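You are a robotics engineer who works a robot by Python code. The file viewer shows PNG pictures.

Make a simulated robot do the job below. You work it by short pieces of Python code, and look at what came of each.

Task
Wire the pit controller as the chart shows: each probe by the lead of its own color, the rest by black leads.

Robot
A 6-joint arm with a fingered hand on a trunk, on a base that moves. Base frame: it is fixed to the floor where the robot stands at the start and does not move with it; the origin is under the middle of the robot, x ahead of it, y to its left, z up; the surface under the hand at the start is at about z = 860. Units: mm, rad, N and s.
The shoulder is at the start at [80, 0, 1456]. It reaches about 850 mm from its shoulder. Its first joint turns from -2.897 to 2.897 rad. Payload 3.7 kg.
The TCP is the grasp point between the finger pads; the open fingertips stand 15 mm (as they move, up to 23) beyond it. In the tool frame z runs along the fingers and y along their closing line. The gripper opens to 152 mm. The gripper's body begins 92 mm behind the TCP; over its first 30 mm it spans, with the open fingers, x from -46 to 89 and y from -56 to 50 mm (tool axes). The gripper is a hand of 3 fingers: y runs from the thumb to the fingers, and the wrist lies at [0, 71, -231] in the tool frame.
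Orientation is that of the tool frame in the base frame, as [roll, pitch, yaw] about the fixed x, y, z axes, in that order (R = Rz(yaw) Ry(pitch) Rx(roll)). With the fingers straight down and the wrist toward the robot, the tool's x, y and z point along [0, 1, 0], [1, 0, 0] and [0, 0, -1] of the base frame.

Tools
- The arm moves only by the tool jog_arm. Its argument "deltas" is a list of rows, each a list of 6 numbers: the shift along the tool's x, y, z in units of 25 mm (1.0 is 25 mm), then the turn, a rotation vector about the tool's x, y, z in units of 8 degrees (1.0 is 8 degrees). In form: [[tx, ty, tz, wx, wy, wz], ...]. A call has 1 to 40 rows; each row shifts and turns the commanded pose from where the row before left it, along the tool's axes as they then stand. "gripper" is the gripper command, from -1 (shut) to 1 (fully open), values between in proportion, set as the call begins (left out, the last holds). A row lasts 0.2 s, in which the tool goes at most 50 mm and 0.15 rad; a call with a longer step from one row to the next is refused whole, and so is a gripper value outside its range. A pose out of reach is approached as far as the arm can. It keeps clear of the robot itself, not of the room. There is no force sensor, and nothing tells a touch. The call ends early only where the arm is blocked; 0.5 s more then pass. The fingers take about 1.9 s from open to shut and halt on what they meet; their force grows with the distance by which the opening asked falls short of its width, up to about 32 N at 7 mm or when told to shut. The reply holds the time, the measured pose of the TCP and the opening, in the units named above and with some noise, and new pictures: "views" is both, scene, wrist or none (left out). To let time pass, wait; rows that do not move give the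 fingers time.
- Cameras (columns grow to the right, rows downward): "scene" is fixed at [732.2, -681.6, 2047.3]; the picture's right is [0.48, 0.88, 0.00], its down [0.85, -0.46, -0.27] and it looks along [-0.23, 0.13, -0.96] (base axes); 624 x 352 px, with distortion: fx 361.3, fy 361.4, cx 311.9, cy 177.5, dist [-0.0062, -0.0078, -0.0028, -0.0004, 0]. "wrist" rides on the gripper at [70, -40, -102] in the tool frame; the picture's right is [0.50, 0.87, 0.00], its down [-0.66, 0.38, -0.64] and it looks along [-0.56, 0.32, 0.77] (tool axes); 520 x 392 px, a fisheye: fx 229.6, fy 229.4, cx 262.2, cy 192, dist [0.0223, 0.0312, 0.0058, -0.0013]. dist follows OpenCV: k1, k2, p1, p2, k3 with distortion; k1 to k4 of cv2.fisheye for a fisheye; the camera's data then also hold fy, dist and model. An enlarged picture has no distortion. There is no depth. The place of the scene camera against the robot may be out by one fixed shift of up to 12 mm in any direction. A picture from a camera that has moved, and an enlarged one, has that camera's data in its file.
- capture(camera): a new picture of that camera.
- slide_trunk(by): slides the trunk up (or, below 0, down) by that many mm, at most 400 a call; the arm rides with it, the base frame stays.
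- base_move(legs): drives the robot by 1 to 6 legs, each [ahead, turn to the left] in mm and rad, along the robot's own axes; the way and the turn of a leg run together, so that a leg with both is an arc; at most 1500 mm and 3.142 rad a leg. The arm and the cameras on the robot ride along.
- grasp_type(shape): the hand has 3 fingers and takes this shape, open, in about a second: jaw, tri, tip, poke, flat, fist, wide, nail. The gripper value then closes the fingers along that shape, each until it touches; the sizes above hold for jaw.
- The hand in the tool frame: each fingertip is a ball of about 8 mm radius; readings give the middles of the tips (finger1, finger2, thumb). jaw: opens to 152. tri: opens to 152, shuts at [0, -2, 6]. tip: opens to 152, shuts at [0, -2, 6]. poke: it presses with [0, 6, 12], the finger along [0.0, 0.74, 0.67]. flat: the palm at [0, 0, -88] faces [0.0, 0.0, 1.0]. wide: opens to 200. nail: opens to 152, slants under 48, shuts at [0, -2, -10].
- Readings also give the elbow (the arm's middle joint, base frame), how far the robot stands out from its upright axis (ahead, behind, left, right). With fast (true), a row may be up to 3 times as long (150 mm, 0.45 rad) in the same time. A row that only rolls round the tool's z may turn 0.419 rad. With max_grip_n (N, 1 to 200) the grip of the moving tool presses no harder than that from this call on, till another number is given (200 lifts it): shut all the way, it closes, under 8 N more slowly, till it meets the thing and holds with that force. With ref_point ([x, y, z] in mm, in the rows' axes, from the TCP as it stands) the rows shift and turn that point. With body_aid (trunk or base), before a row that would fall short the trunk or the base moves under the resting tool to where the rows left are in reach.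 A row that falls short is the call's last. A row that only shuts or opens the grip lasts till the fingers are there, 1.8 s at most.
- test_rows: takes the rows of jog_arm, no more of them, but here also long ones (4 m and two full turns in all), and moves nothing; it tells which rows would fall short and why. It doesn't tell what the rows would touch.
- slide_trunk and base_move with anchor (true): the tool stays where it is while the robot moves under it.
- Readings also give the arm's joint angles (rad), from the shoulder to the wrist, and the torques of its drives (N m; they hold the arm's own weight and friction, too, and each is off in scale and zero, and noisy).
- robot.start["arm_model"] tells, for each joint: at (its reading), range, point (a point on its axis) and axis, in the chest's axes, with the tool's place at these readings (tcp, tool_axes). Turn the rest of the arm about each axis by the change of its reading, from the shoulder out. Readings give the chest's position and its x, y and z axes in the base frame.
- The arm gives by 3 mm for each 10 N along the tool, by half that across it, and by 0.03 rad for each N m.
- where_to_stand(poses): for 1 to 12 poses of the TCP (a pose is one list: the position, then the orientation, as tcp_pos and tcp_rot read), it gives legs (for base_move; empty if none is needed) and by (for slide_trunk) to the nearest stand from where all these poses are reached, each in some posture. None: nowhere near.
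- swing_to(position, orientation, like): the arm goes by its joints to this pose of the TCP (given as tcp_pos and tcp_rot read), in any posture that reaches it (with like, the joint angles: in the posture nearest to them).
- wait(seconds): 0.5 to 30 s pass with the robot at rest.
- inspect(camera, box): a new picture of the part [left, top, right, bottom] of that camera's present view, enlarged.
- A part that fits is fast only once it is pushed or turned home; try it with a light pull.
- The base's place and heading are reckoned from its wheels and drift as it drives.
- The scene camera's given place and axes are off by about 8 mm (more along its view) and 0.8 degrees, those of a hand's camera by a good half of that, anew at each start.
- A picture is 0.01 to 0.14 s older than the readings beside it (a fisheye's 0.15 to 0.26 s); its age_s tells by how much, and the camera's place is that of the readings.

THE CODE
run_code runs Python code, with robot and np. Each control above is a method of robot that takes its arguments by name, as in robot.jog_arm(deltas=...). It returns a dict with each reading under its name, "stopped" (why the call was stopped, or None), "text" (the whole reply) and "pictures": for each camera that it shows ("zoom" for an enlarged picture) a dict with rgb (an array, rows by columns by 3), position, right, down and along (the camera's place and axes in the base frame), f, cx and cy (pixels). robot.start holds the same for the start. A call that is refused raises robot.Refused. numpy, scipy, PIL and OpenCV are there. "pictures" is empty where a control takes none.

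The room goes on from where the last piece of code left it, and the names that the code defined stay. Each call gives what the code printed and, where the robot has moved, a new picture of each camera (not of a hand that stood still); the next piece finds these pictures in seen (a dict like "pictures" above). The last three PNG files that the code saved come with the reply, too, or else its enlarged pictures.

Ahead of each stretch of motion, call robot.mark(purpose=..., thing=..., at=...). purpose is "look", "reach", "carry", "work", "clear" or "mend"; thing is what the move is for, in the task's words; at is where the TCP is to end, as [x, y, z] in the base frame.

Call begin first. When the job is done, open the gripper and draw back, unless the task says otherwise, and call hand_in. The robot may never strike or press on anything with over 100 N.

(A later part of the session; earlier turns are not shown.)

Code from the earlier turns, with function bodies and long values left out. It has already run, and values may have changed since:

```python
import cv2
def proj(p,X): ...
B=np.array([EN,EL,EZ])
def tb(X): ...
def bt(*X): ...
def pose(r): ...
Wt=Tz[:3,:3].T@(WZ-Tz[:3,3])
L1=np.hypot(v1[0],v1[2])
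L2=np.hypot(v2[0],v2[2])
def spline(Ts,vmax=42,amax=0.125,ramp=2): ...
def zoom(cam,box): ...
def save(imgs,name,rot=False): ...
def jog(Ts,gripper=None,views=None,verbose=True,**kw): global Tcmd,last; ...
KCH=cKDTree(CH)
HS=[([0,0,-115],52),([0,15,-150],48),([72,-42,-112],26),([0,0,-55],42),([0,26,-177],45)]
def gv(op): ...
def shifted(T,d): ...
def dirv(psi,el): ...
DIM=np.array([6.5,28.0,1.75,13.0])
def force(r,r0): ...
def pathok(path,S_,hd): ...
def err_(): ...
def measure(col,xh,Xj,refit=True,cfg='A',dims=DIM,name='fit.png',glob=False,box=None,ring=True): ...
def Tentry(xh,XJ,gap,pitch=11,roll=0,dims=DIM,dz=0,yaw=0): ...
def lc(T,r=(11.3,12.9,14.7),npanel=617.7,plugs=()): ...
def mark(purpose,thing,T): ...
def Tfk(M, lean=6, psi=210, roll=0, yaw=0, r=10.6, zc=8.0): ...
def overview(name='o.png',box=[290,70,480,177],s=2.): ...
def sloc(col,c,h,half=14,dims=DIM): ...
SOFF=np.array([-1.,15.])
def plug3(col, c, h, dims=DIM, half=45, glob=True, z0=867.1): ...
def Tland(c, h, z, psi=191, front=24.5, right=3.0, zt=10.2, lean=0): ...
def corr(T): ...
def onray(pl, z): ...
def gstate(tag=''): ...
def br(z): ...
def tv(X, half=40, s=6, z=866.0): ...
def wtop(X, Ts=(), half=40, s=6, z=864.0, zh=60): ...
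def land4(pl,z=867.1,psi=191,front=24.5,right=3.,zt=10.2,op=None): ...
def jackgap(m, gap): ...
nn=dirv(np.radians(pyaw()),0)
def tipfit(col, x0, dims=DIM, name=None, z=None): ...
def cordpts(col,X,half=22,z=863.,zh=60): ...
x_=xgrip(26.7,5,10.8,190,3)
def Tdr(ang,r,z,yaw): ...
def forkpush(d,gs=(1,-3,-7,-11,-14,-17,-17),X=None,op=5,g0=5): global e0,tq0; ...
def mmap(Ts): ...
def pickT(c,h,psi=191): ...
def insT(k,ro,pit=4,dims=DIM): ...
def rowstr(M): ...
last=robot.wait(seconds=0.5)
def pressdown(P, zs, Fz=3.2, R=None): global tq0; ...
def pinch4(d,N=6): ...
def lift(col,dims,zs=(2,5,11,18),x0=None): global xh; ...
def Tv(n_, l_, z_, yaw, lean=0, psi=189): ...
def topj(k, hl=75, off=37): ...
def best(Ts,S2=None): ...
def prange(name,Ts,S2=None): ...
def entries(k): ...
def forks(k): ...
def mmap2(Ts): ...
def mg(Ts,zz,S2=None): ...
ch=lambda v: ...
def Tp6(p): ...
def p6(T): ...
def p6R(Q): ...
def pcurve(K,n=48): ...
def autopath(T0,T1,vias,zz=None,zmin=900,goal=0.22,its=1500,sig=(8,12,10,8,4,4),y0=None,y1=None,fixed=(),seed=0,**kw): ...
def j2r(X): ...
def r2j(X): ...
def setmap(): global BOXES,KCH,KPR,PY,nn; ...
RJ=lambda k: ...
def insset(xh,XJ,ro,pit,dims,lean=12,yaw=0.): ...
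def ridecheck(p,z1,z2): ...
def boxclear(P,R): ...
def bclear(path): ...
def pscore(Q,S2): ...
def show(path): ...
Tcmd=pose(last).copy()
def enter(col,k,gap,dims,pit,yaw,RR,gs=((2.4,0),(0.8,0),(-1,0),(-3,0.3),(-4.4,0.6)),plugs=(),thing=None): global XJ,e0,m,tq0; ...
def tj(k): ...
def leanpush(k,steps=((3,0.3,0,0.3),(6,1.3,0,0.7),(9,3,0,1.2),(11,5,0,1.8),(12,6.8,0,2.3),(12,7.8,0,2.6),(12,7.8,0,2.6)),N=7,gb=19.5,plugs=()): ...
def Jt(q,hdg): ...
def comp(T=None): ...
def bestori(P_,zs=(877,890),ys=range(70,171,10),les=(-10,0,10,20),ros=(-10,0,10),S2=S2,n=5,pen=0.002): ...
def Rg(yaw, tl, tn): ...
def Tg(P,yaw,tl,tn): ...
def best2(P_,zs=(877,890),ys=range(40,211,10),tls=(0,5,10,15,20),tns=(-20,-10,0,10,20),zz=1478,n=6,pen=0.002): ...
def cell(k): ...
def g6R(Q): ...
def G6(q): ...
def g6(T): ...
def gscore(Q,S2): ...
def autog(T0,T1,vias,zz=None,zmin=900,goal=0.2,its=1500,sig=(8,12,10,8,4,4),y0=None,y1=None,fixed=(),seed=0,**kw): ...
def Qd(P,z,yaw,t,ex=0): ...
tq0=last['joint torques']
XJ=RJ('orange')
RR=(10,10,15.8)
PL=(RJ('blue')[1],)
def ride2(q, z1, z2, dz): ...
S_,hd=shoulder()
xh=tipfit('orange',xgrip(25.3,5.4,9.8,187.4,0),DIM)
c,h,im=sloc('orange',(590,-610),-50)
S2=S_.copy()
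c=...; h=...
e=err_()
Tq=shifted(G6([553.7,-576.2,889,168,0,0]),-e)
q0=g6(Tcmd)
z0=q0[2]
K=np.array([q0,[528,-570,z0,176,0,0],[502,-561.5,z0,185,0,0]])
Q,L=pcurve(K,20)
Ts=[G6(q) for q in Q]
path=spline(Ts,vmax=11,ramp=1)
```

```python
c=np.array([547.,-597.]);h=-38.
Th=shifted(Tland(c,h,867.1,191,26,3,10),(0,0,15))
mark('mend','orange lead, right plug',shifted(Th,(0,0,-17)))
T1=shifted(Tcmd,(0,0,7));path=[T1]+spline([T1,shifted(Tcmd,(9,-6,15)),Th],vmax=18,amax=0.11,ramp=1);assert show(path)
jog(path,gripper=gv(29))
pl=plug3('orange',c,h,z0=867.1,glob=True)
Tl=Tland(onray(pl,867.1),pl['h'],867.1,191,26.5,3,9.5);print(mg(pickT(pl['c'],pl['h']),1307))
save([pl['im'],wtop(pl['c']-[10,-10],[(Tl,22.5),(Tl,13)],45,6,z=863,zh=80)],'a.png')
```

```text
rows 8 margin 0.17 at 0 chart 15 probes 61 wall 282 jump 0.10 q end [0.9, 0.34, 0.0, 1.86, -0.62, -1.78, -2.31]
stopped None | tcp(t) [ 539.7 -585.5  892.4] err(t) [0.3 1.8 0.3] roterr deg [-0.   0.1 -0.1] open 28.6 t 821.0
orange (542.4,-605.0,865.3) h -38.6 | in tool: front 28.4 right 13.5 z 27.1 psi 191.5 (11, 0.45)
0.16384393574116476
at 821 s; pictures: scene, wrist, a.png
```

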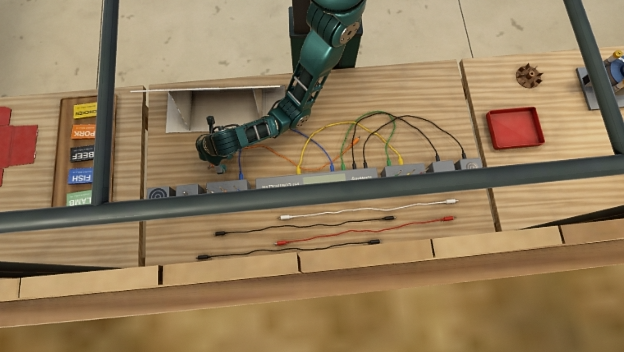

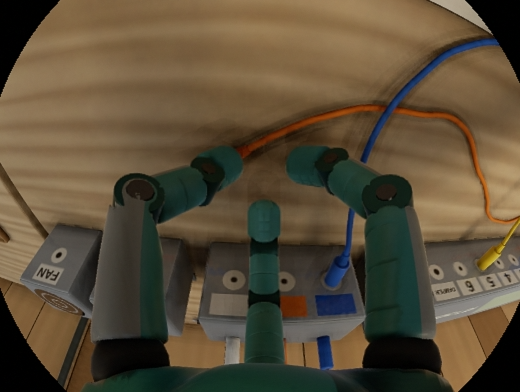

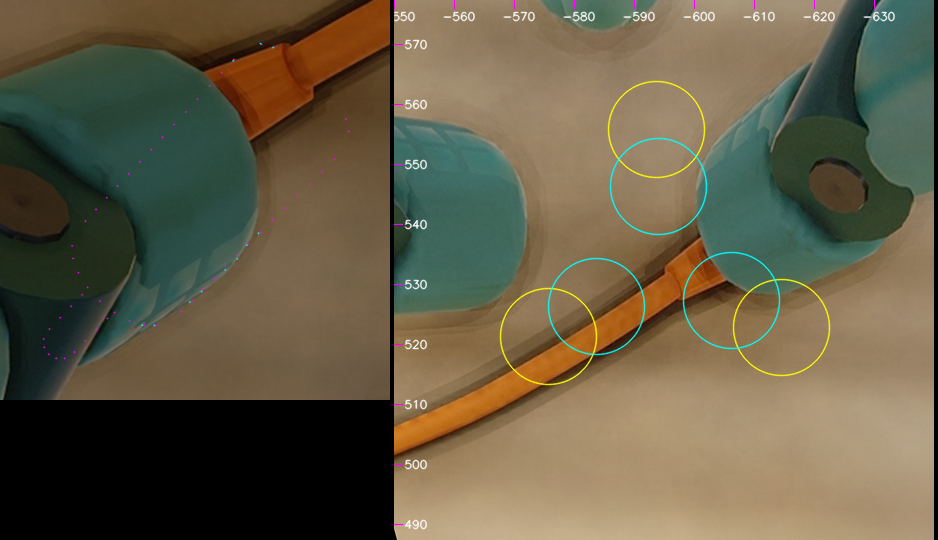

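```python
P1,h1=cordpts('orange',(521,-583),half=13)
for c,h in(((543,-616),-52),((543,-616),-56),((543,-616),-60)):
  for zz in(1250,1280,1307,1340,1380):
    m_,cc,cp,cw,qq,j=pathok(pickT(c,h),np.r_[S_[:2],zz],hd);print(c,h,zz,m_.round(2),cc.round(0),np.round(qq[0],2).tolist())
print(HS,Wt)
S_w=pickT((543,-616),-56)[0];print(tb(S_w[:3,3]+S_w[:3,:3]@Wt))
print(KCH.data.min(0),KCH.data.max(0))
```

```text
cord at [ 521.2 -582.9] dir 122 4504
(543, -616) -52 1250 [0. 0.] [13. 11.] [0.91, 0.47, 0.0, 1.81, -0.74, -1.96, -2.22]
(543, -616) -52 1280 [0.1 0.1] [7. 5.] [0.91, 0.43, 0.0, 1.76, -0.72, -1.89, -2.15]
(543, -616) -52 1307 [0.2 0.1] [6. 3.] [0.91, 0.39, 0.0, 1.7, -0.7, -1.82, -2.09]
(543, -616) -52 1340 [0.3 0.2] [2. 1.] [0.91, 0.36, 0.0, 1.62, -0.68, -1.74, -2.02]
(543, -616) -52 1380 [0.4 0.3] [-8. -8.] [0.91, 0.34, 0.0, 1.51, -0.67, -1.63, -1.93]
(543, -616) -56 1250 [ 0. -0.] [12. 10.] [0.91, 0.48, 0.0, 1.79, -0.77, -1.99, -2.17]
(543, -616) -56 1280 [0.1 0.1] [6. 4.] [0.91, 0.44, 0.0, 1.74, -0.74, -1.92, -2.1]
(543, -616) -56 1307 [0.1 0.1] [4. 2.] [0.91, 0.41, 0.0, 1.68, -0.72, -1.86, -2.04]
(543, -616) -56 1340 [0.2 0.2] [2. 1.] [0.91, 0.37, 0.0, 1.6, -0.7, -1.77, -1.96]
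(543, -616) -56 1380 [0.3 0.3] [-8. -8.] [0.91, 0.35, 0.0, 1.48, -0.69, -1.67, -1.87]
(543, -616) -60 1250 [-0.  -0.1] [12.  9.] [0.9, 0.49, 0.0, 1.77, -0.79, -2.03, -2.12]
(543, -616) -60 1280 [0.1 0. ] [5. 3.] [0.9, 0.45, 0.0, 1.71, -0.76, -1.96, -2.04]
(543, -616) -60 1307 [0.1 0.1] [3. 1.] [0.9, 0.42, 0.0, 1.66, -0.74, -1.89, -1.98]
(543, -616) -60 1340 [0.2 0.2] [ 1. -0.] [0.9, 0.39, 0.0, 1.58, -0.72, -1.81, -1.9]
(543, -616) -60 1380 [0.3 0.3] [-7. -7.] [0.9, 0.37, 0.0, 1.46, -0.7, -1.7, -1.81]
[([0, 0, -115], 52), ([0, 15, -150], 48), ([72, -42, -112], 26), ([0, 0, -55], 42), ([0, 26, -177], 45)] [   0.1   70.7 -230.6]
[ 588.7 -554.3 1105.7]
[ 239.2 -801.3  860. ] [ 416.9 -352.9 1135. ]
at 821 s; pictures: 1765_zoom.png
```

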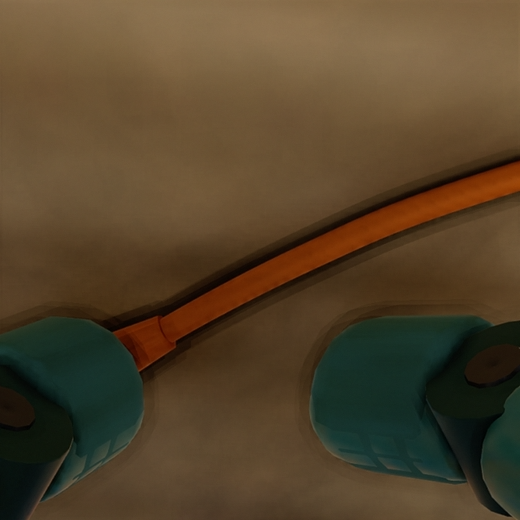

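```python
def spheres(T,S_):
    P=tb(T[:3,3]);R=B@T[:3,:3];Ww=P+R@Wt;W=Ww-S_;az=np.arctan2(W[1],W[0]);r=np.hypot(W[0],W[1]);D=np.hypot(r,W[2])
    e=np.arccos((D*D-L1*L1-L2*L2)/(2*L1*L2));ph=np.arctan2(r,-W[2])-np.arctan2(L2*np.sin(e),L1+L2*np.cos(e))
    E=S_+L1*np.array([np.sin(ph)*np.cos(az),np.sin(ph)*np.sin(az),-np.cos(ph)])
    X=[S_+(E-S_)*t for t in(.4,.55,.7,.85)]+[E]+[E+(Ww-E)*t for t in(.25,.4,.55,.7,.85)]+[Ww]+[P+R@np.array(h[0],float) for h in HS]
    rr=np.array([52]*4+[64]+[44]*5+[52]+[h[1] for h in HS]);X=np.array(X);d,i=KCH.query(X)
    for k in np.argsort(d-rr)[:3]: print('  part',k,X[k].round(0),'gap %.0f'%(d-rr)[k],'to',KCH.data[i[k]].round(0))
    return X,rr
print('now');X0,rr=spheres(pose(last),S_);print(tb(np.array(last['elbow'])))
print('pick');X1,rr=spheres(pickT((543,-616),-56)[1],S_)
z=zoom('scene',[235,70,345,160]);im=cv2.resize(z['rgb'],None,fx=1.6,fy=1.6,interpolation=cv2.INTER_CUBIC)
def sp(X): return proj(z,bt(r2j(X)-[SOFF[0],SOFF[1],0]))*1.6
for p_ in sp(KCH.data[::7]): cv2.circle(im,(int(p_[0]),int(p_[1])),1,(255,0,255),-1)
for p_ in sp(X0): cv2.circle(im,(int(p_[0]),int(p_[1])),4,(255,255,0),-1)
save([im],'a.png')
```

```text
now
  part 2 [ 411. -300. 1089.] gap 16 to [ 391. -365. 1092.]
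  part 3 [ 423. -318. 1043.] gap 17 to [ 376. -363. 1063.]
  part 4 [ 436. -335.  996.] gap 24 to [ 361. -362. 1034.]
[ 438.5 -332.7  995.7]
pick
  part 2 [ 421. -317. 1099.] gap 2 to [ 399. -365. 1106.]
  part 3 [ 436. -338. 1055.] gap 10 to [ 383. -364. 1077.]
  part 1 [ 406. -295. 1144.] gap 20 to [ 414. -367. 1135.]
at 821 s; pictures: a.png
```

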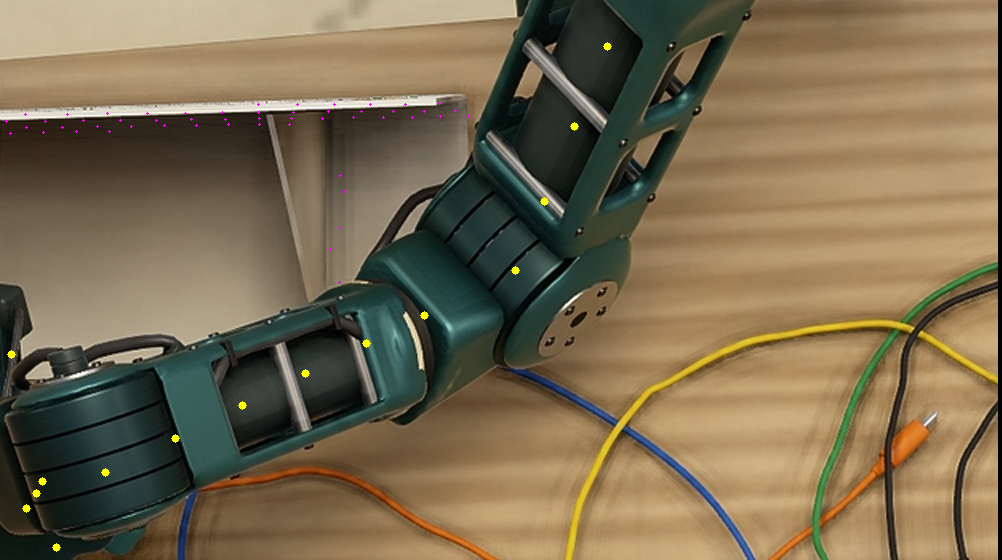

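```python
def pk(c,h,zz,S2=None):
    S2=S_ if S2 is None else S2;m_,cc,cp,cw,qq,j=pathok(pickT(c,h),np.r_[S2[:2],zz],hd);return m_.min(),cc.min()
for s_ in(0,15,25,35,45,55):
    for h in(-50,-57,-64):
        c=np.array([543,-616])+s_*dirv(np.radians(124),0)[:2]
        print(s_,c.round(0),h,' '.join('%d: %.2f/%2.0f'%(zz,*pk(c,h,zz)) for zz in(1307,1330,1350,1370,1400)))
save([wtop((520,-520),[],110,3.5,z=863,zh=190)],'b.png')
```

```text
0 [ 543. -616.] -50 1307: 0.16/ 4 1330: 0.22/ 4 1350: 0.27/-0 1370: 0.33/-4 1400: 0.41/-15
0 [ 543. -616.] -57 1307: 0.10/ 2 1330: 0.16/ 3 1350: 0.21/-2 1370: 0.26/-5 1400: 0.34/-15
0 [ 543. -616.] -64 1307: 0.04/-0 1330: 0.10/-0 1350: 0.14/-3 1370: 0.20/-8 1400: 0.28/-15
15 [ 535. -604.] -50 1307: 0.14/10 1330: 0.20/ 8 1350: 0.25/ 4 1370: 0.31/-3 1400: 0.39/-10
15 [ 535. -604.] -57 1307: 0.08/ 7 1330: 0.14/ 6 1350: 0.19/ 3 1370: 0.24/-3 1400: 0.32/-12
15 [ 535. -604.] -64 1307: 0.02/ 4 1330: 0.07/ 5 1350: 0.12/ 0 1370: 0.18/-3 1400: 0.26/-14
25 [ 529. -595.] -50 1307: 0.13/13 1330: 0.19/10 1350: 0.24/ 5 1370: 0.30/ 0 1400: 0.38/-6
25 [ 529. -595.] -57 1307: 0.07/11 1330: 0.13/ 9 1350: 0.18/ 5 1370: 0.23/-1 1400: 0.31/-8
25 [ 529. -595.] -64 1307: 0.01/ 8 1330: 0.06/ 7 1350: 0.11/ 4 1370: 0.16/-2 1400: 0.24/-11
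35 [ 523. -587.] -50 1307: 0.12/16 1330: 0.18/13 1350: 0.23/ 7 1370: 0.29/ 3 1400: 0.37/-1
35 [ 523. -587.] -57 1307: 0.05/14 1330: 0.11/12 1350: 0.17/ 7 1370: 0.22/ 2 1400: 0.30/-4
35 [ 523. -587.] -64 1307: -0.01/12 1330: 0.05/10 1350: 0.10/ 6 1370: 0.15/-0 1400: 0.23/-7
45 [ 518. -579.] -50 1307: 0.10/19 1330: 0.17/14 1350: 0.22/10 1370: 0.28/ 7 1400: 0.36/ 5
45 [ 518. -579.] -57 1307: 0.04/18 1330: 0.10/15 1350: 0.15/ 9 1370: 0.21/ 4 1400: 0.29/ 1
45 [ 518. -579.] -64 1307: -0.02/15 1330: 0.04/13 1350: 0.09/ 8 1370: 0.14/ 3 1400: 0.22/-3
55 [ 512. -570.] -50 1307: 0.09/22 1330: 0.16/16 1350: 0.21/13 1370: 0.27/11 1400: 0.35/ 8
55 [ 512. -570.] -57 1307: 0.03/21 1330: 0.09/16 1350: 0.14/11 1370: 0.20/ 8 1400: 0.28/ 6
55 [ 512. -570.] -64 1307: -0.03/19 1330: 0.03/16 1350: 0.08/10 1370: 0.13/ 5 1400: 0.21/ 2
at 821 s; pictures: b.png
```

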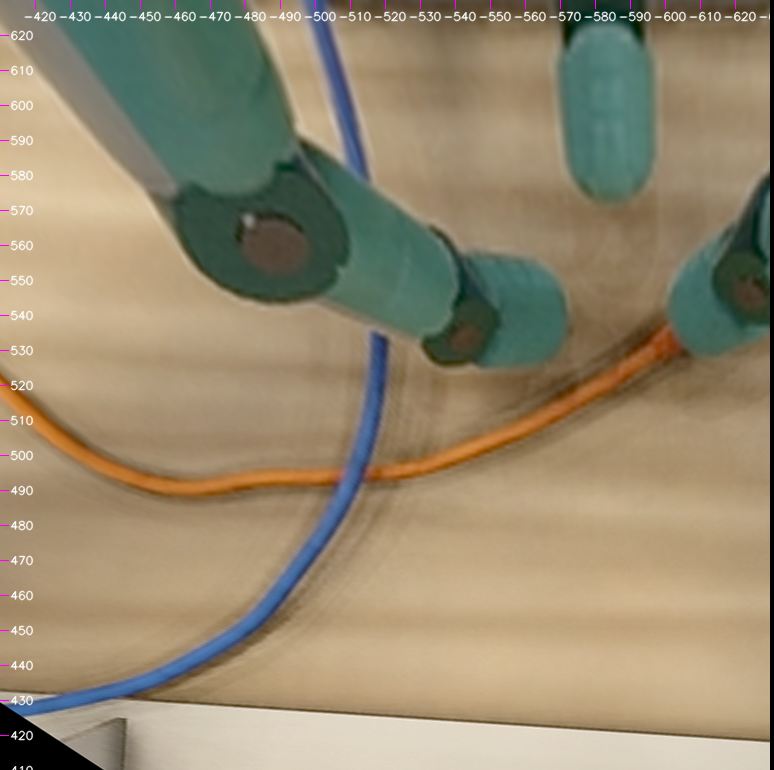

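```python
P=np.array([521.2,-582.9])+1.7*dirv(np.radians(-148),0)[:2]
mark('mend','orange lead cord',G6([489,-547,877,168,0,0]))
e=err_();Tq=shifted(G6([*P,889,162,0,0]),-e)
path=spline([Tcmd,Tq],vmax=9,amax=0.08,ramp=1);assert show(path);jog(path,gripper=-1,max_grip_n=10)
pressdown(P,(883,879.5,877.8,876.4,875))
q0=g6(Tcmd);z0=q0[2]
path=spline([Tcmd,G6([q0[0]-31,q0[1]+37,z0,168,0,0])],vmax=11,ramp=1);assert show(path)
jog(path,gripper=-1);print(force(last,tq0))
save([wtop((510,-550),[],70,4,z=863,zh=120),tv((520,-560),70,4)],'a.png')
```

```text
rows 4 margin 0.24 at 0 chart 15 probes 65 wall 287 jump 0.05 q end [0.95, 0.28, 0.0, 1.94, -0.52, -1.71, -2.47]
stopped None | tcp(t) [ 521.2 -584.9  886.6] err(t) [ 1.7  0.7 -2.1] roterr deg [ 0.3  0.  -0. ] open 0.0 t 822.2
z 879.5 [ 518.9 -584.3  881. ] [-0.2 -0.2  0. ]
z 877.8 [ 517.8 -584.8  879.7] [-0.  -0.4 -2.2]
z 876.4 [ 517.5 -583.7  879. ] [ 0.  -0.2 -1. ]
z 875.0 [ 518.5 -584.3  877.4] [ 0.5 -1.3 -5.1]
rows 6 margin 0.34 at 1 chart 17 probes 87 wall 317 jump 0.04 q end [0.99, 0.12, 0.0, 2.12, -0.45, -1.67, -2.58]
stopped None | tcp(t) [ 488.5 -547.4  877.3] err(t) [1.4 0.1 0.2] roterr deg [-0.3 -0.3 -0.1] open 0.0 t 826.7
[-1.9  2.  -2.9]
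at 827 s; pictures: scene, wrist, a.png
```

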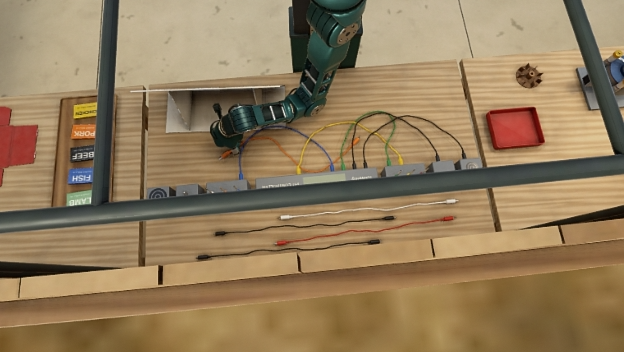

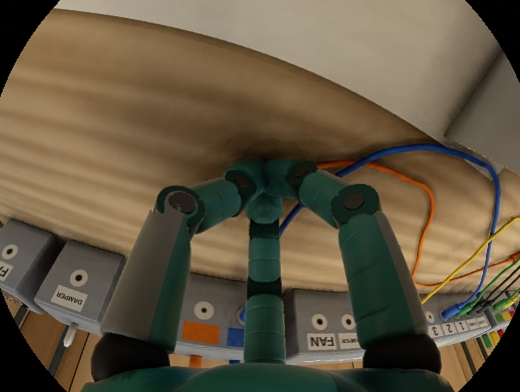

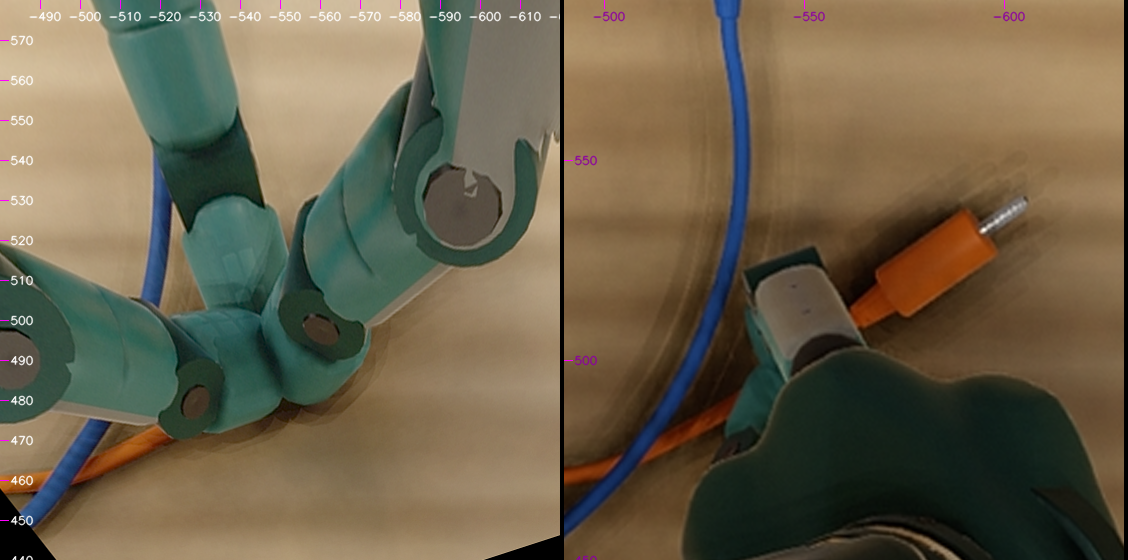

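```python
mark('mend','orange lead, right plug',pickT((516,-585),-57)[0])
path=[shifted(Tcmd,(0,0,6)),shifted(Tcmd,(1,-2,12)),shifted(Tcmd,(2,-4,16))];jog(path,gripper=gv(29))
c,h,im=sloc('orange',(526,-587),-58);cr=j2r(np.r_[c,867])[:2]-[3,0];print(cr,h-1.5)
for zz in(1307,1320,1335): print(zz,pk(cr,h-1.5,zz))
save([tv((520,-560),70,4),im],'a.png')
```

```text
stopped None | tcp(t) [ 489.4 -550.9  891.6] err(t) [ 0.4  0.6 -1.5] roterr deg [-0.2 -0.3 -0.1] open 28.1 t 827.6
orange scene centre [ 525.1 -582. ] heading -52.2 (41, 0.05) (region [ 524.6 -581.8] -51.8 )
[ 515.1 -581.8] -52.11385826122339
1307 (np.float64(0.09230925856558181), np.float64(17.336485792615676))
1320 (np.float64(0.12679233718262428), np.float64(15.935799794503623))
1335 (np.float64(0.16712410976697178), np.float64(11.930279569494942))
at 828 s; pictures: scene, wrist, a.png
```

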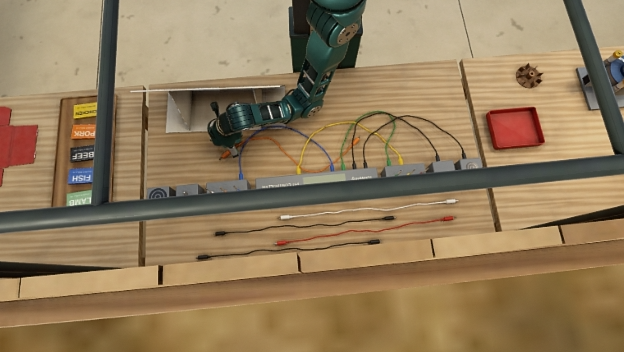

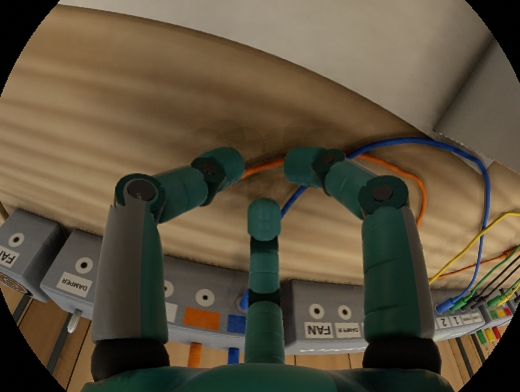

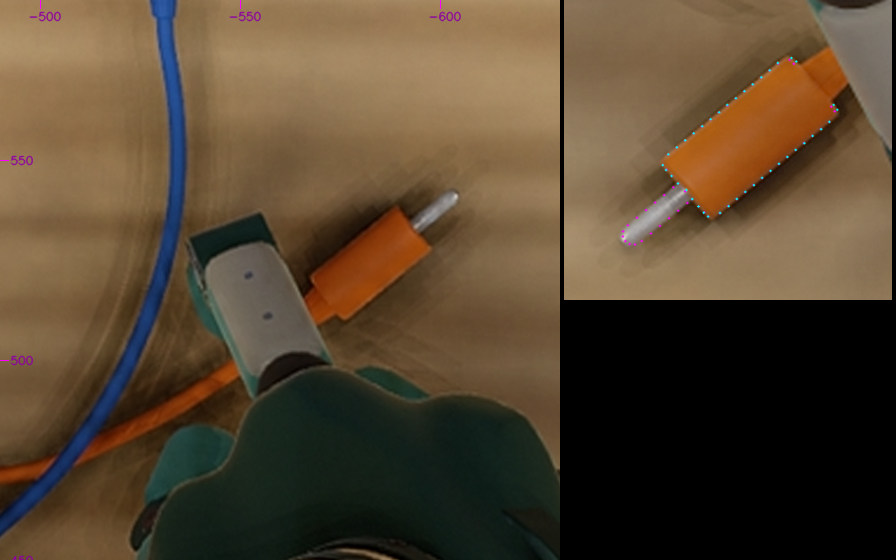

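```python
c=cr.copy();h=-52.
Th=corr(shifted(Tland(c,h,867.1,191,26,3,10),(0,0,13)))
path=spline([Tcmd,Th],vmax=14,amax=0.11,ramp=1);assert show(path)
jog(path,gripper=gv(29))
pl=plug3('orange',c,h,z0=867.1,glob=True);i1=pl['im']
Tl=Tland(onray(pl,867.1),pl['h'],867.1,191,26.5,3,9.5)
save([pl['im'],wtop(pl['c']-[10,-10],[(Tl,22.5),(Tl,13)],45,6,z=863,zh=80)],'a.png')
```

```text
rows 6 margin 0.10 at 5 chart 16 probes 83 wall 296 jump 0.09 q end [0.92, 0.3, 0.0, 1.91, -0.72, -1.91, -2.18]
stopped None | tcp(t) [ 510.3 -570.7  890.6] err(t) [ 0.7  0.4 -1. ] roterr deg [ 0.   0.  -0.4] open 28.6 t 829.2
orange (513.4,-581.1,867.7) h -53.3 | in tool: front 24.4 right 3.7 z 22.7 psi 192.0 (44, 0.25)
at 829 s; pictures: scene, wrist, a.png
```

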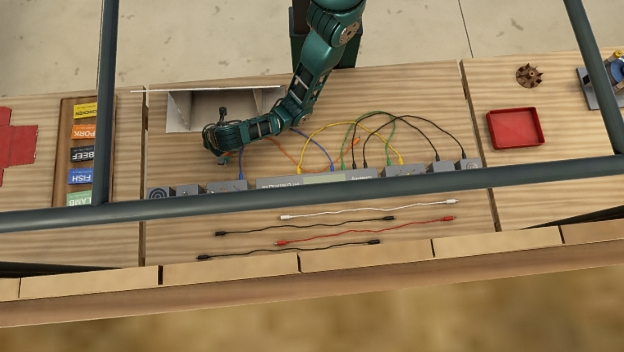

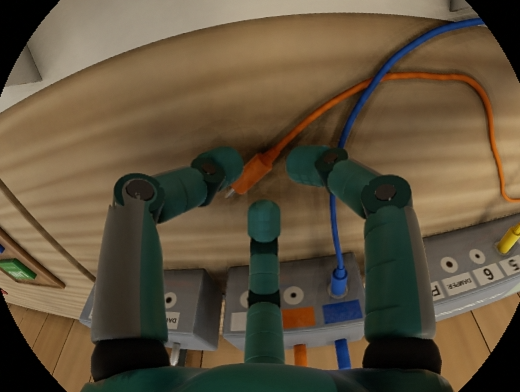

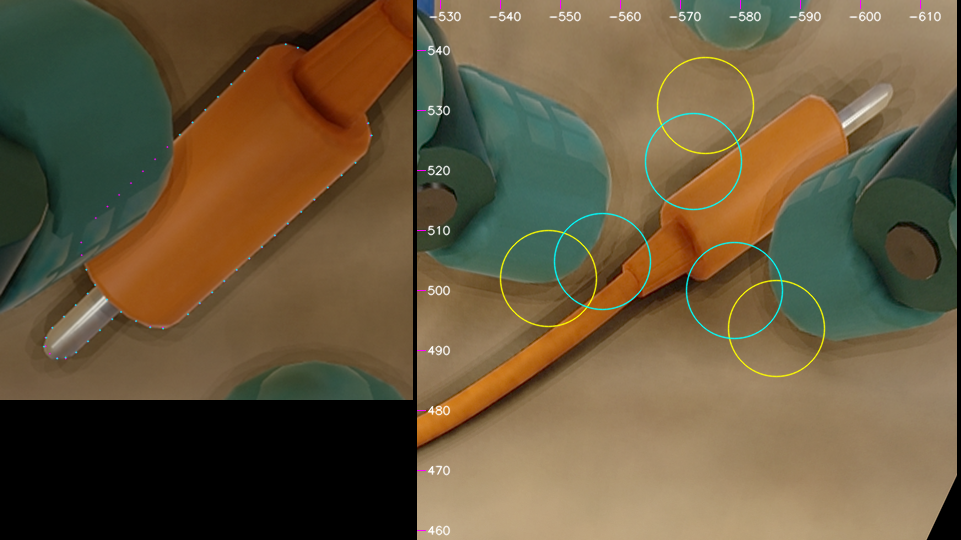

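```python
tq0=last['joint torques'];e0=err_()
land4(pl,z=867.4,psi=191,front=25.4,right=3.3,zt=7.0);print(force(last,tq0),err_()-e0)
pl=plug3('orange',onray(pl,867.4),pl['h'],z0=867.4,glob=True)
if pl['Ft'][2]<9.0 and 23.3<np.linalg.norm(pl['Ft'][:2])<27:
    pinch4([0,0,0.3]);mark('carry','orange lead, right plug',Tentry(x_,XJ,0,4,0,DIM));lift('orange',DIM,zs=(2,5,10,14))
else: save([pl['im']],'a.png')
```

```text
rows 3 margin 0.12 at 0 chart 18 probes 74 wall 297 jump 0.01 q end [0.92, 0.28, 0.0, 1.88, -0.71, -1.87, -2.13]
stopped None | tcp(t) [ 509.9 -570.3  875.7] err(t) [1.1 0.2 0.3] roterr deg [-0.1 -0.3 -0.2] open 28.8 t 830.2
[ 0.2 -0.1 -1.6] [ 0.5 -0.2  1.3]
orange (513.2,-581.5,867.5) h -52.2 | in tool: front 24.8 right 4.3 z 8.4 psi 190.1 (51, 0.25)
shut open 14.7 tips [[9.5, 4.5, 4.0], [-10.6, 5.8, 4.4], [-0.1, -16.1, 5.6]] d23 24.3 z 875.8 err 0.1
[ 0.   0.4 -1. ]
rows 4 margin 0.10 at 3 chart 17 probes 75 wall 297 jump 0.01 q end [0.92, 0.3, 0.0, 1.91, -0.72, -1.91, -2.16]
up open 13.5 tips [[8.0, 5.1, 3.9], [-9.2, 5.0, 4.3], [-0.1, -16.1, 5.6]] d23 23.0 z 888.9 err -0.8
front 25.4 right 5.8 z 10.2 psi 188.6 el 1.0 (25, 0.23) tip [-37.1 -11.5  10.4]
at 833 s; pictures: scene, wrist, b.png, a.png
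```

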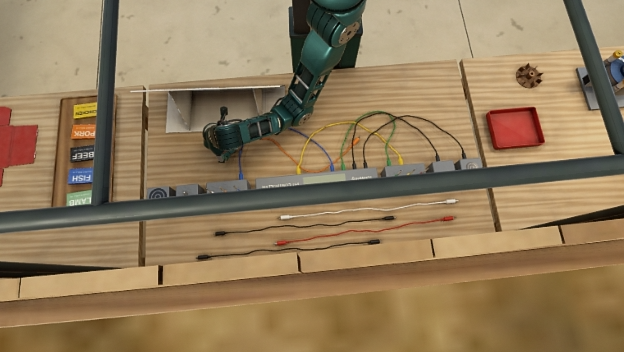

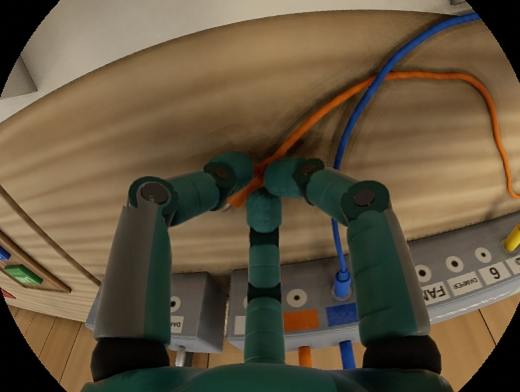

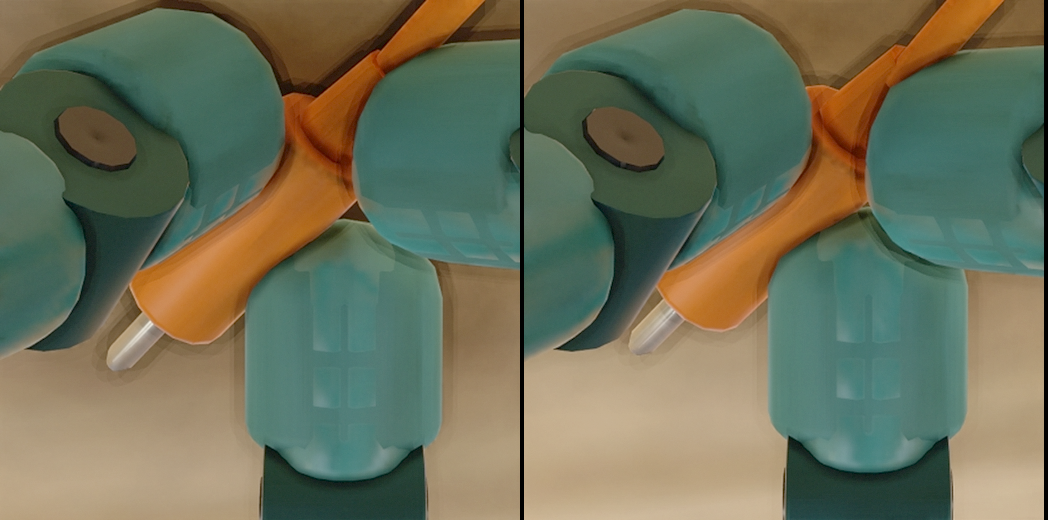

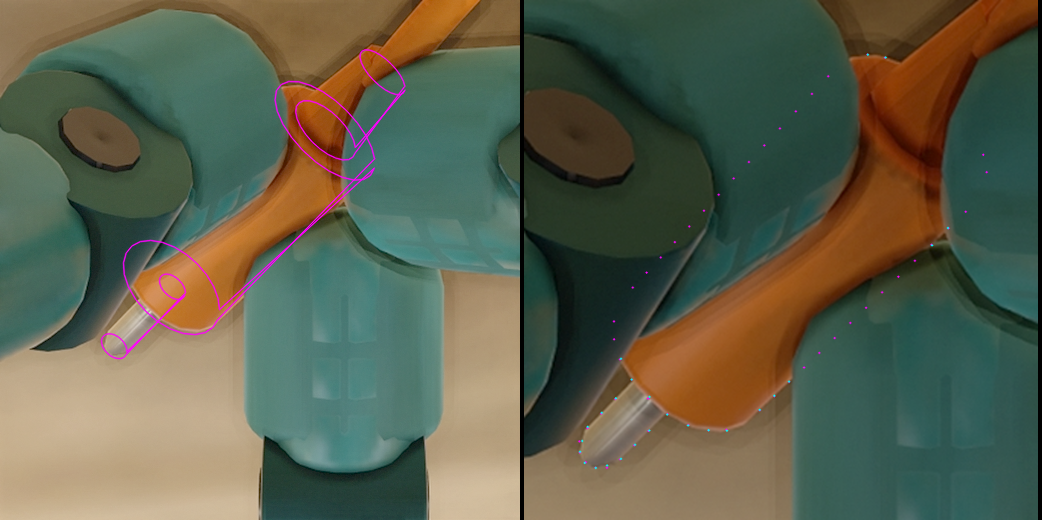

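```python
XJ=np.array([626.8,-566.2,901.6]);RO=2
Tp=corr(Tentry(xh,XJ,6.5,4.5,RO,DIM,yaw=0.3))
path=spline([Tcmd,G6([528,-567,900,158,2,0]),G6([553,-562,907,182,5,1.5]),shifted(Tp,(-7,0,0)),Tp],vmax=14,amax=0.1,ramp=2);assert show(path);print(bclear(path).round(0))
jog(path);gstate()
xh=tipfit('orange',xh,DIM)
m=measure('orange',xh,XJ,refit=False,dims=DIM,box=[190,162,275,247],name='a.png')
save([topj('orange',hl=50,off=15),tj('orange')],'b.png');print(tb(pose(last)[:3,3]),err_())
```

```text
rows 12 margin 0.11 at 0 chart 17 probes 32 wall 283 jump 0.07 q end [0.91, 0.28, 0.0, 2.02, -0.21, -1.65, -2.74]
[48. 44. 39. 35. 31. 29. 27. 25. 22. 11.  1. -3.]
stopped None | tcp(t) [ 581.2 -562.9  907.7] err(t) [ 0.3 -0.4 -1.6] roterr deg [-0.3 -0.1 -0.3] open 13.5 t 835.4
 open 13.5 tips [[8.0, 5.1, 3.9], [-9.2, 5.0, 4.3], [-0.1, -16.1, 5.6]] d23 23.0 z 907.7 err -1.6
front 25.6 right 5.7 z 10.5 psi 188.5 el 1.2 (23, 0.23) tip [-37.3 -11.4  10.7]
front [-24.5  -9.5  10.5] psi 188.5 el 1.2 tip [-37.3 -11.4  10.7] (24, 0.14)
jack [ 626.  -566.1  901.5] (42, 30, 0.28) tip-jack [-5.3 -2.3 -1.1] plug yaw 0.0 pitch 4.2
[ 581.2 -562.9  907.7] [ 0.3 -0.4 -1.6]
at 835 s; pictures: scene, wrist, a.png, b.png
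```

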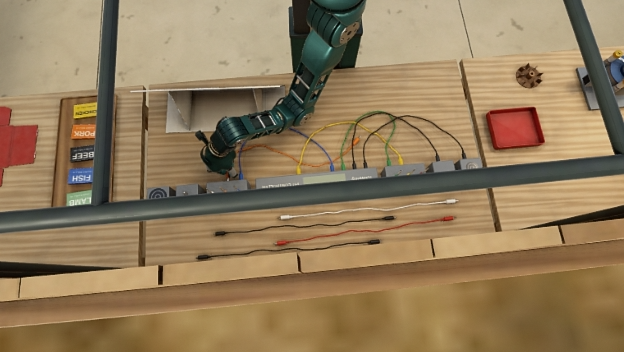

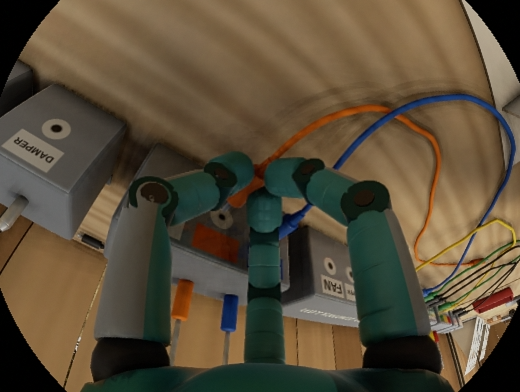

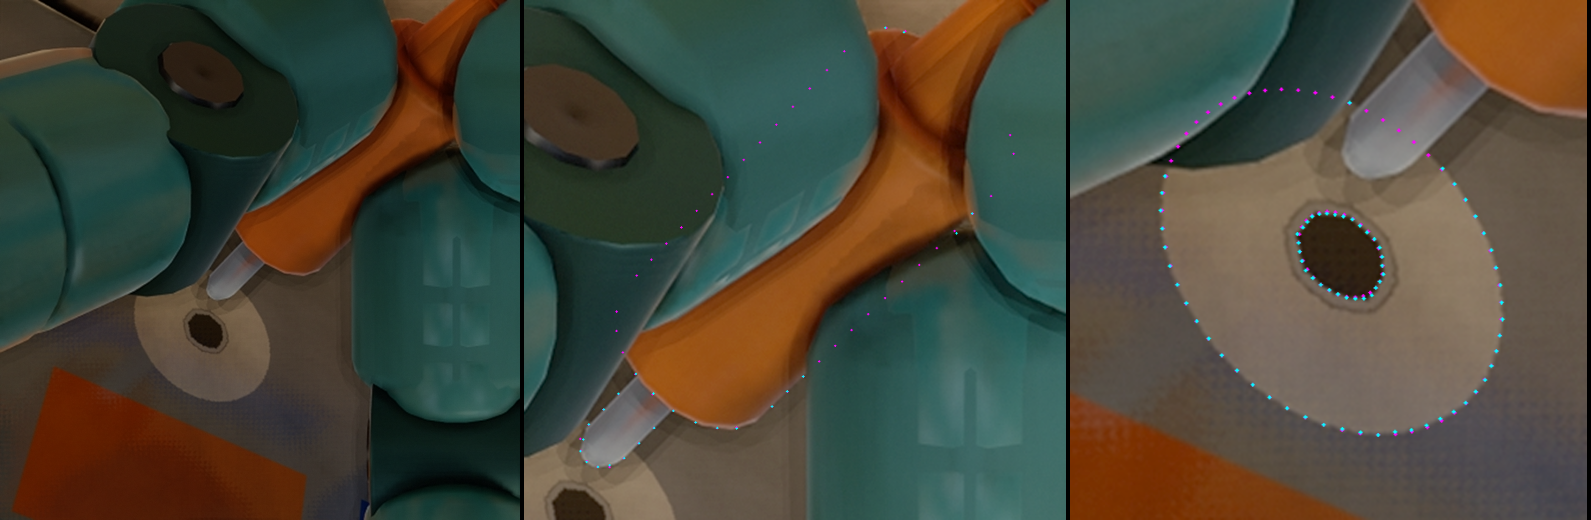

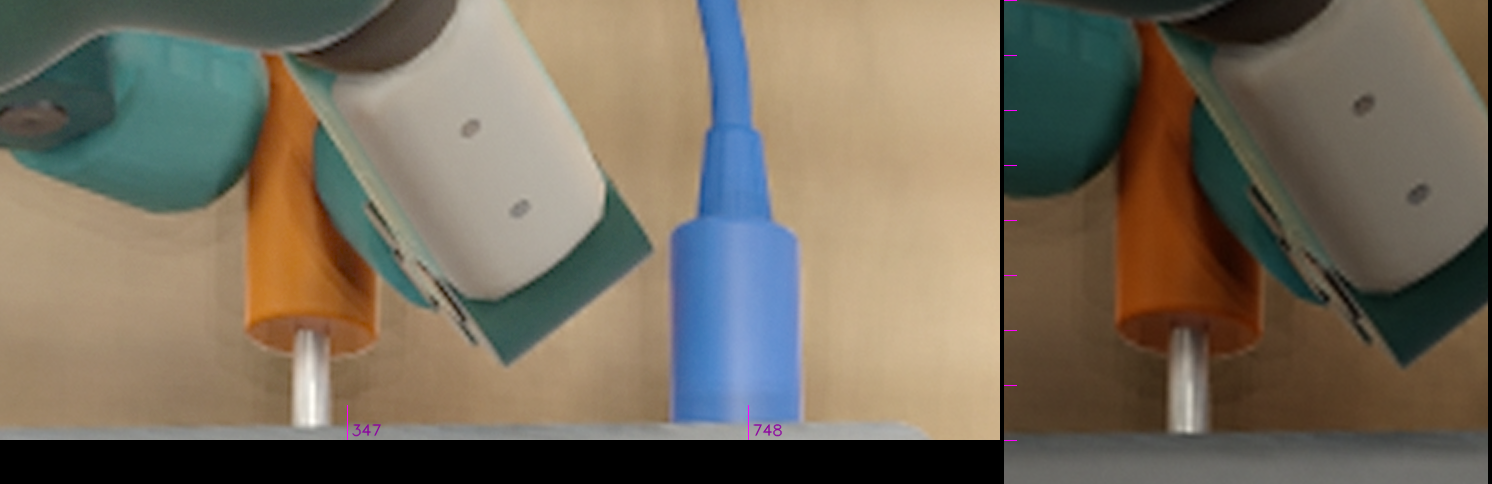

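```python
XJ=jackgap(m,5.4)
mark('work','orange lead plug in the orange probe',Tentry(xh,XJ,-13,4,RO,DIM))
jog([shifted(Tcmd,(1.2,1.6,0.8)),shifted(Tcmd,(2.4,2.4,1.1))],verbose=False)
m=measure('orange',xh,XJ,refit=False,dims=DIM,box=[195,165,275,245],name='a.png')
save([topj('orange',hl=50,off=15)],'b.png');print(tb(pose(last)[:3,3]),err_())
```

```text
ray [ 0.7  0.3 -0.6] jack [ 626.  -566.1  901.5] tip-jack [-5.3 -2.3 -1.1]
front [-24.5  -9.5  10.5] psi 188.5 el 1.2 tip [-37.3 -11.4  10.7] (23, 0.58)
jack [ 624.7 -565.3  902.6] (37, 20, 0.24) tip-jack [-2.1 -0.  -0.3] plug yaw -0.1 pitch 4.0
[ 583.2 -559.9  909.7] [-0.1  0.2 -0.7]
at 836 s; pictures: scene, wrist, a.png, b.png
```

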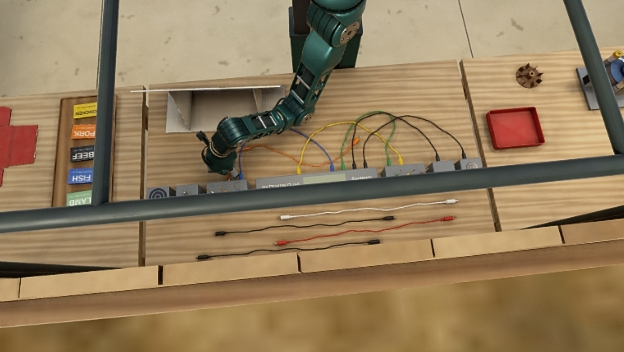

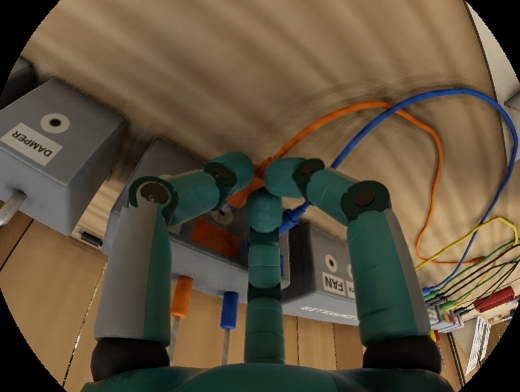

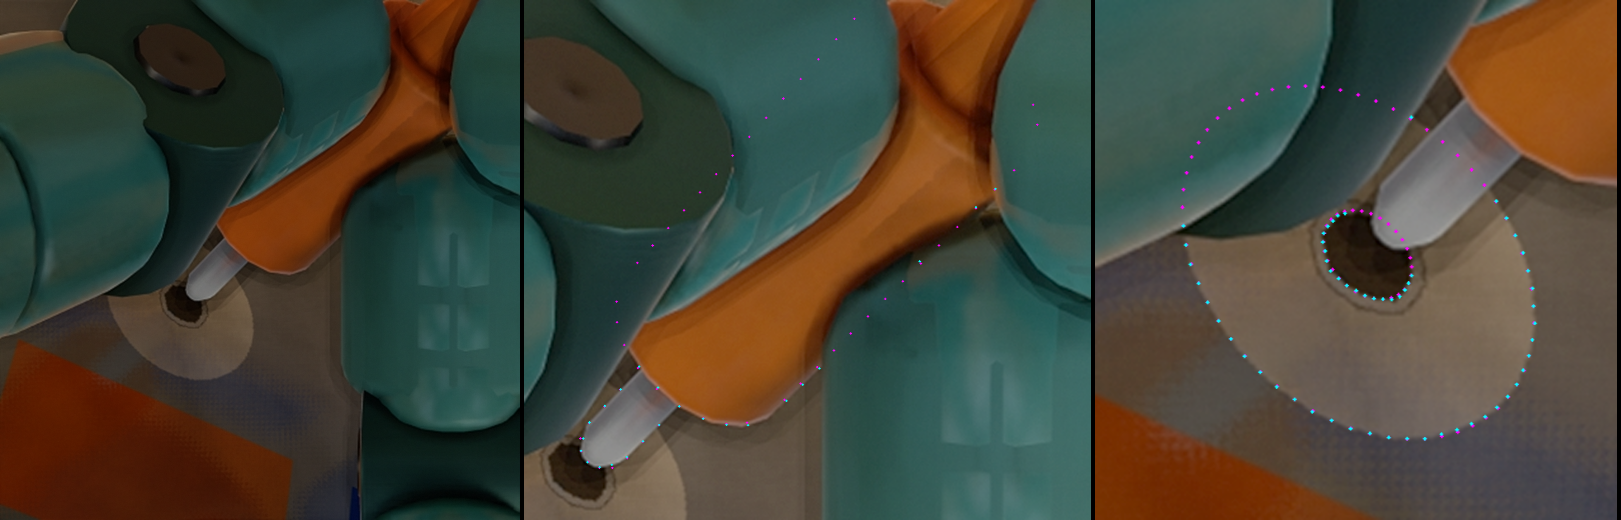

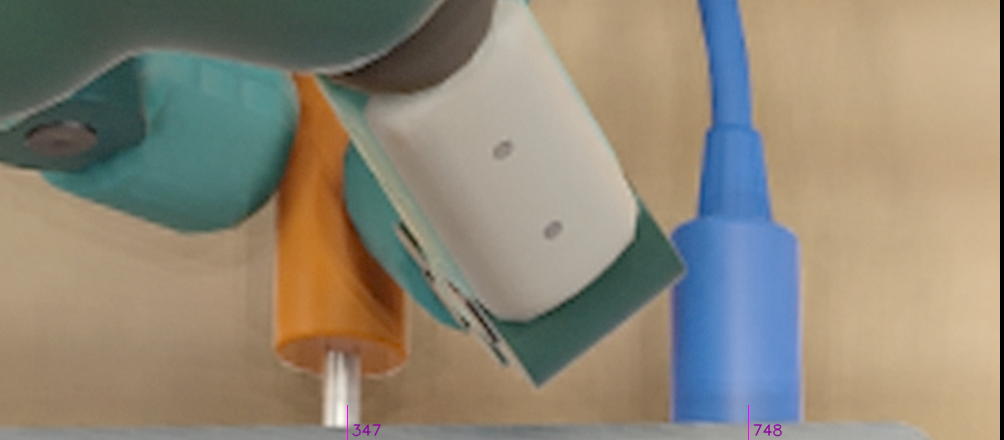

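```python
XJ=jackgap(m,3.25);tq0=last['joint torques'];e0=err_()
def slidein(k,steps,plugs=()):
    global tq0,e0
    tq0=last['joint torques'];e0=err_();i0=tj(k);T0=Tcmd.copy()
    Ts=[shifted(T0,nn*a+[0,b,c_]) for a,b,c_ in steps];assert show(Ts);jog(Ts,verbose=False)
    print('F',force(last,tq0),'err',err_()-e0,lc(pose(last),r=RR,npanel=XJ[0],plugs=plugs));gstate()
    save([br(zoom('wrist',[195,160,275,240]))[:484],i0,tj(k)],'a.png')
slidein('orange',((0.8,0,-0.9),(2.2,0,-1.1),(3.8,0,-1.0),(5.6,0,-0.7),(7.2,0,-0.4)),PL)
```

```text
ray [ 0.7  0.3 -0.6] jack [ 625.8 -564.8  901.5] tip-jack [-3.2 -0.5  0.8]
rows 5 margin 0.27 at 0 chart 20 probes 23 wall 273 jump 0.00 q end [0.88, 0.29, 0.0, 2.01, -0.23, -1.65, -2.72]
F [1.7 0.3 1.7] err [-0.9 -1.6 -0.9] [-0.9 33.5 15.1]
 open 13.5 tips [[8.0, 5.1, 3.9], [-9.2, 5.0, 4.3], [-0.1, -16.1, 5.6]] d23 23.0 z 908.4 err -1.6
at 837 s; pictures: scene, wrist, a.png
```

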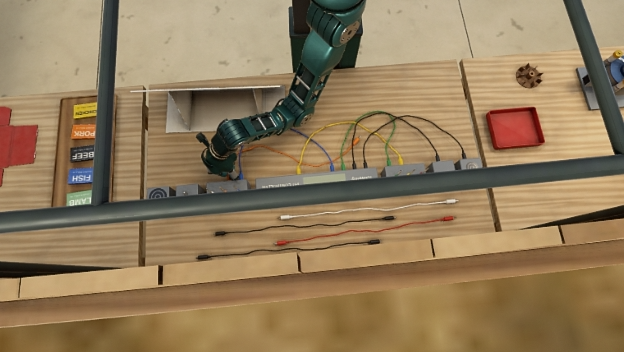

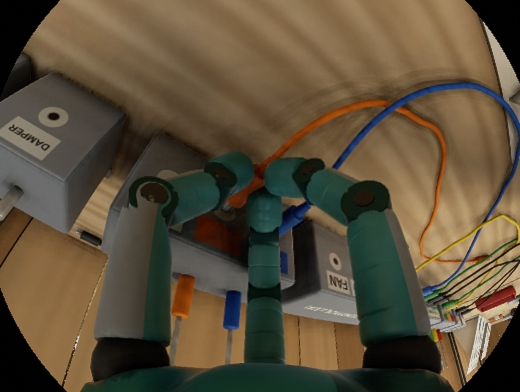

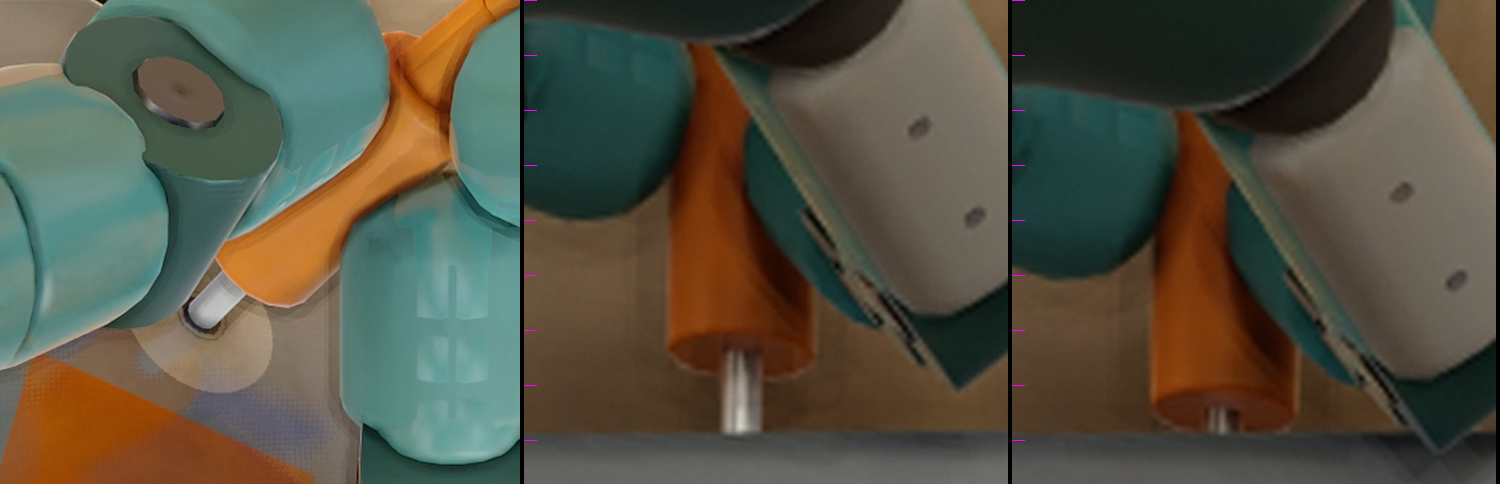

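```python
leanpush('orange',steps=((3,0.5,0,0.3),(6,1.6,0,0.7),(9,3.3,0,1.1),(11,5.3,0,1.5),(12,7.2,0,1.9),(12,8.3,0,2.1),(12,8.3,0,2.1)),plugs=PL)
for psi,le,ro in((203,9,0),(201,9,0),(201,8,2),(199,9,0)):
    Ts=[Tfk(XJ+[-g_,0,0],le,psi,ro,PY,r=12.3) for g_ in(52,40,32,20)];m_,cc,cp,cw,q,j=pathok(Ts,S_,hd);print(psi,le,ro,m_.round(3).tolist(),cc.round(0),lc(Ts[2],r=(10,10,10),npanel=XJ[0],plugs=PL))
print(last['joint angles'],pathok([pose(last)],S_,hd)[4].round(3).tolist())
```

```text
rows 7 margin 0.30 at 0 chart 16 probes 29 wall 279 jump 0.05 q end [0.98, 0.22, 0.0, 2.07, -0.04, -1.54, -2.65]
F [ 7.5 -0.1 -0.5] err [-2.5  0.4 -0. ] [ 3.1 33.2 14.4]
 open 13.6 tips [[9.0, 4.7, 3.6], [-8.2, 4.1, 4.2], [-0.6, -15.2, 5.8]] d23 20.8 z 909.7 err -0.7
203 9 0 [0.016, 0.039, 0.055, 0.077] [15. 16. 18. 20.] [ 9.9 32.8 14.9]
201 9 0 [0.049, 0.072, 0.088, 0.111] [15. 17. 19. 21.] [ 9.  32.8 15.2]
201 8 2 [0.05, 0.073, 0.088, 0.11] [13. 15. 16. 18.] [ 8.6 33.2 15.7]
199 9 0 [0.082, 0.105, 0.121, 0.144] [16. 18. 19. 21.] [ 8.1 32.8 15.3]
[0.991, 0.216, 0.0, 2.08, -0.028, -1.543, -2.656] [[0.992, 0.216, 0.0, 2.085, -0.028, -1.547, -2.658]]
at 839 s; pictures: scene, wrist, a.png
```

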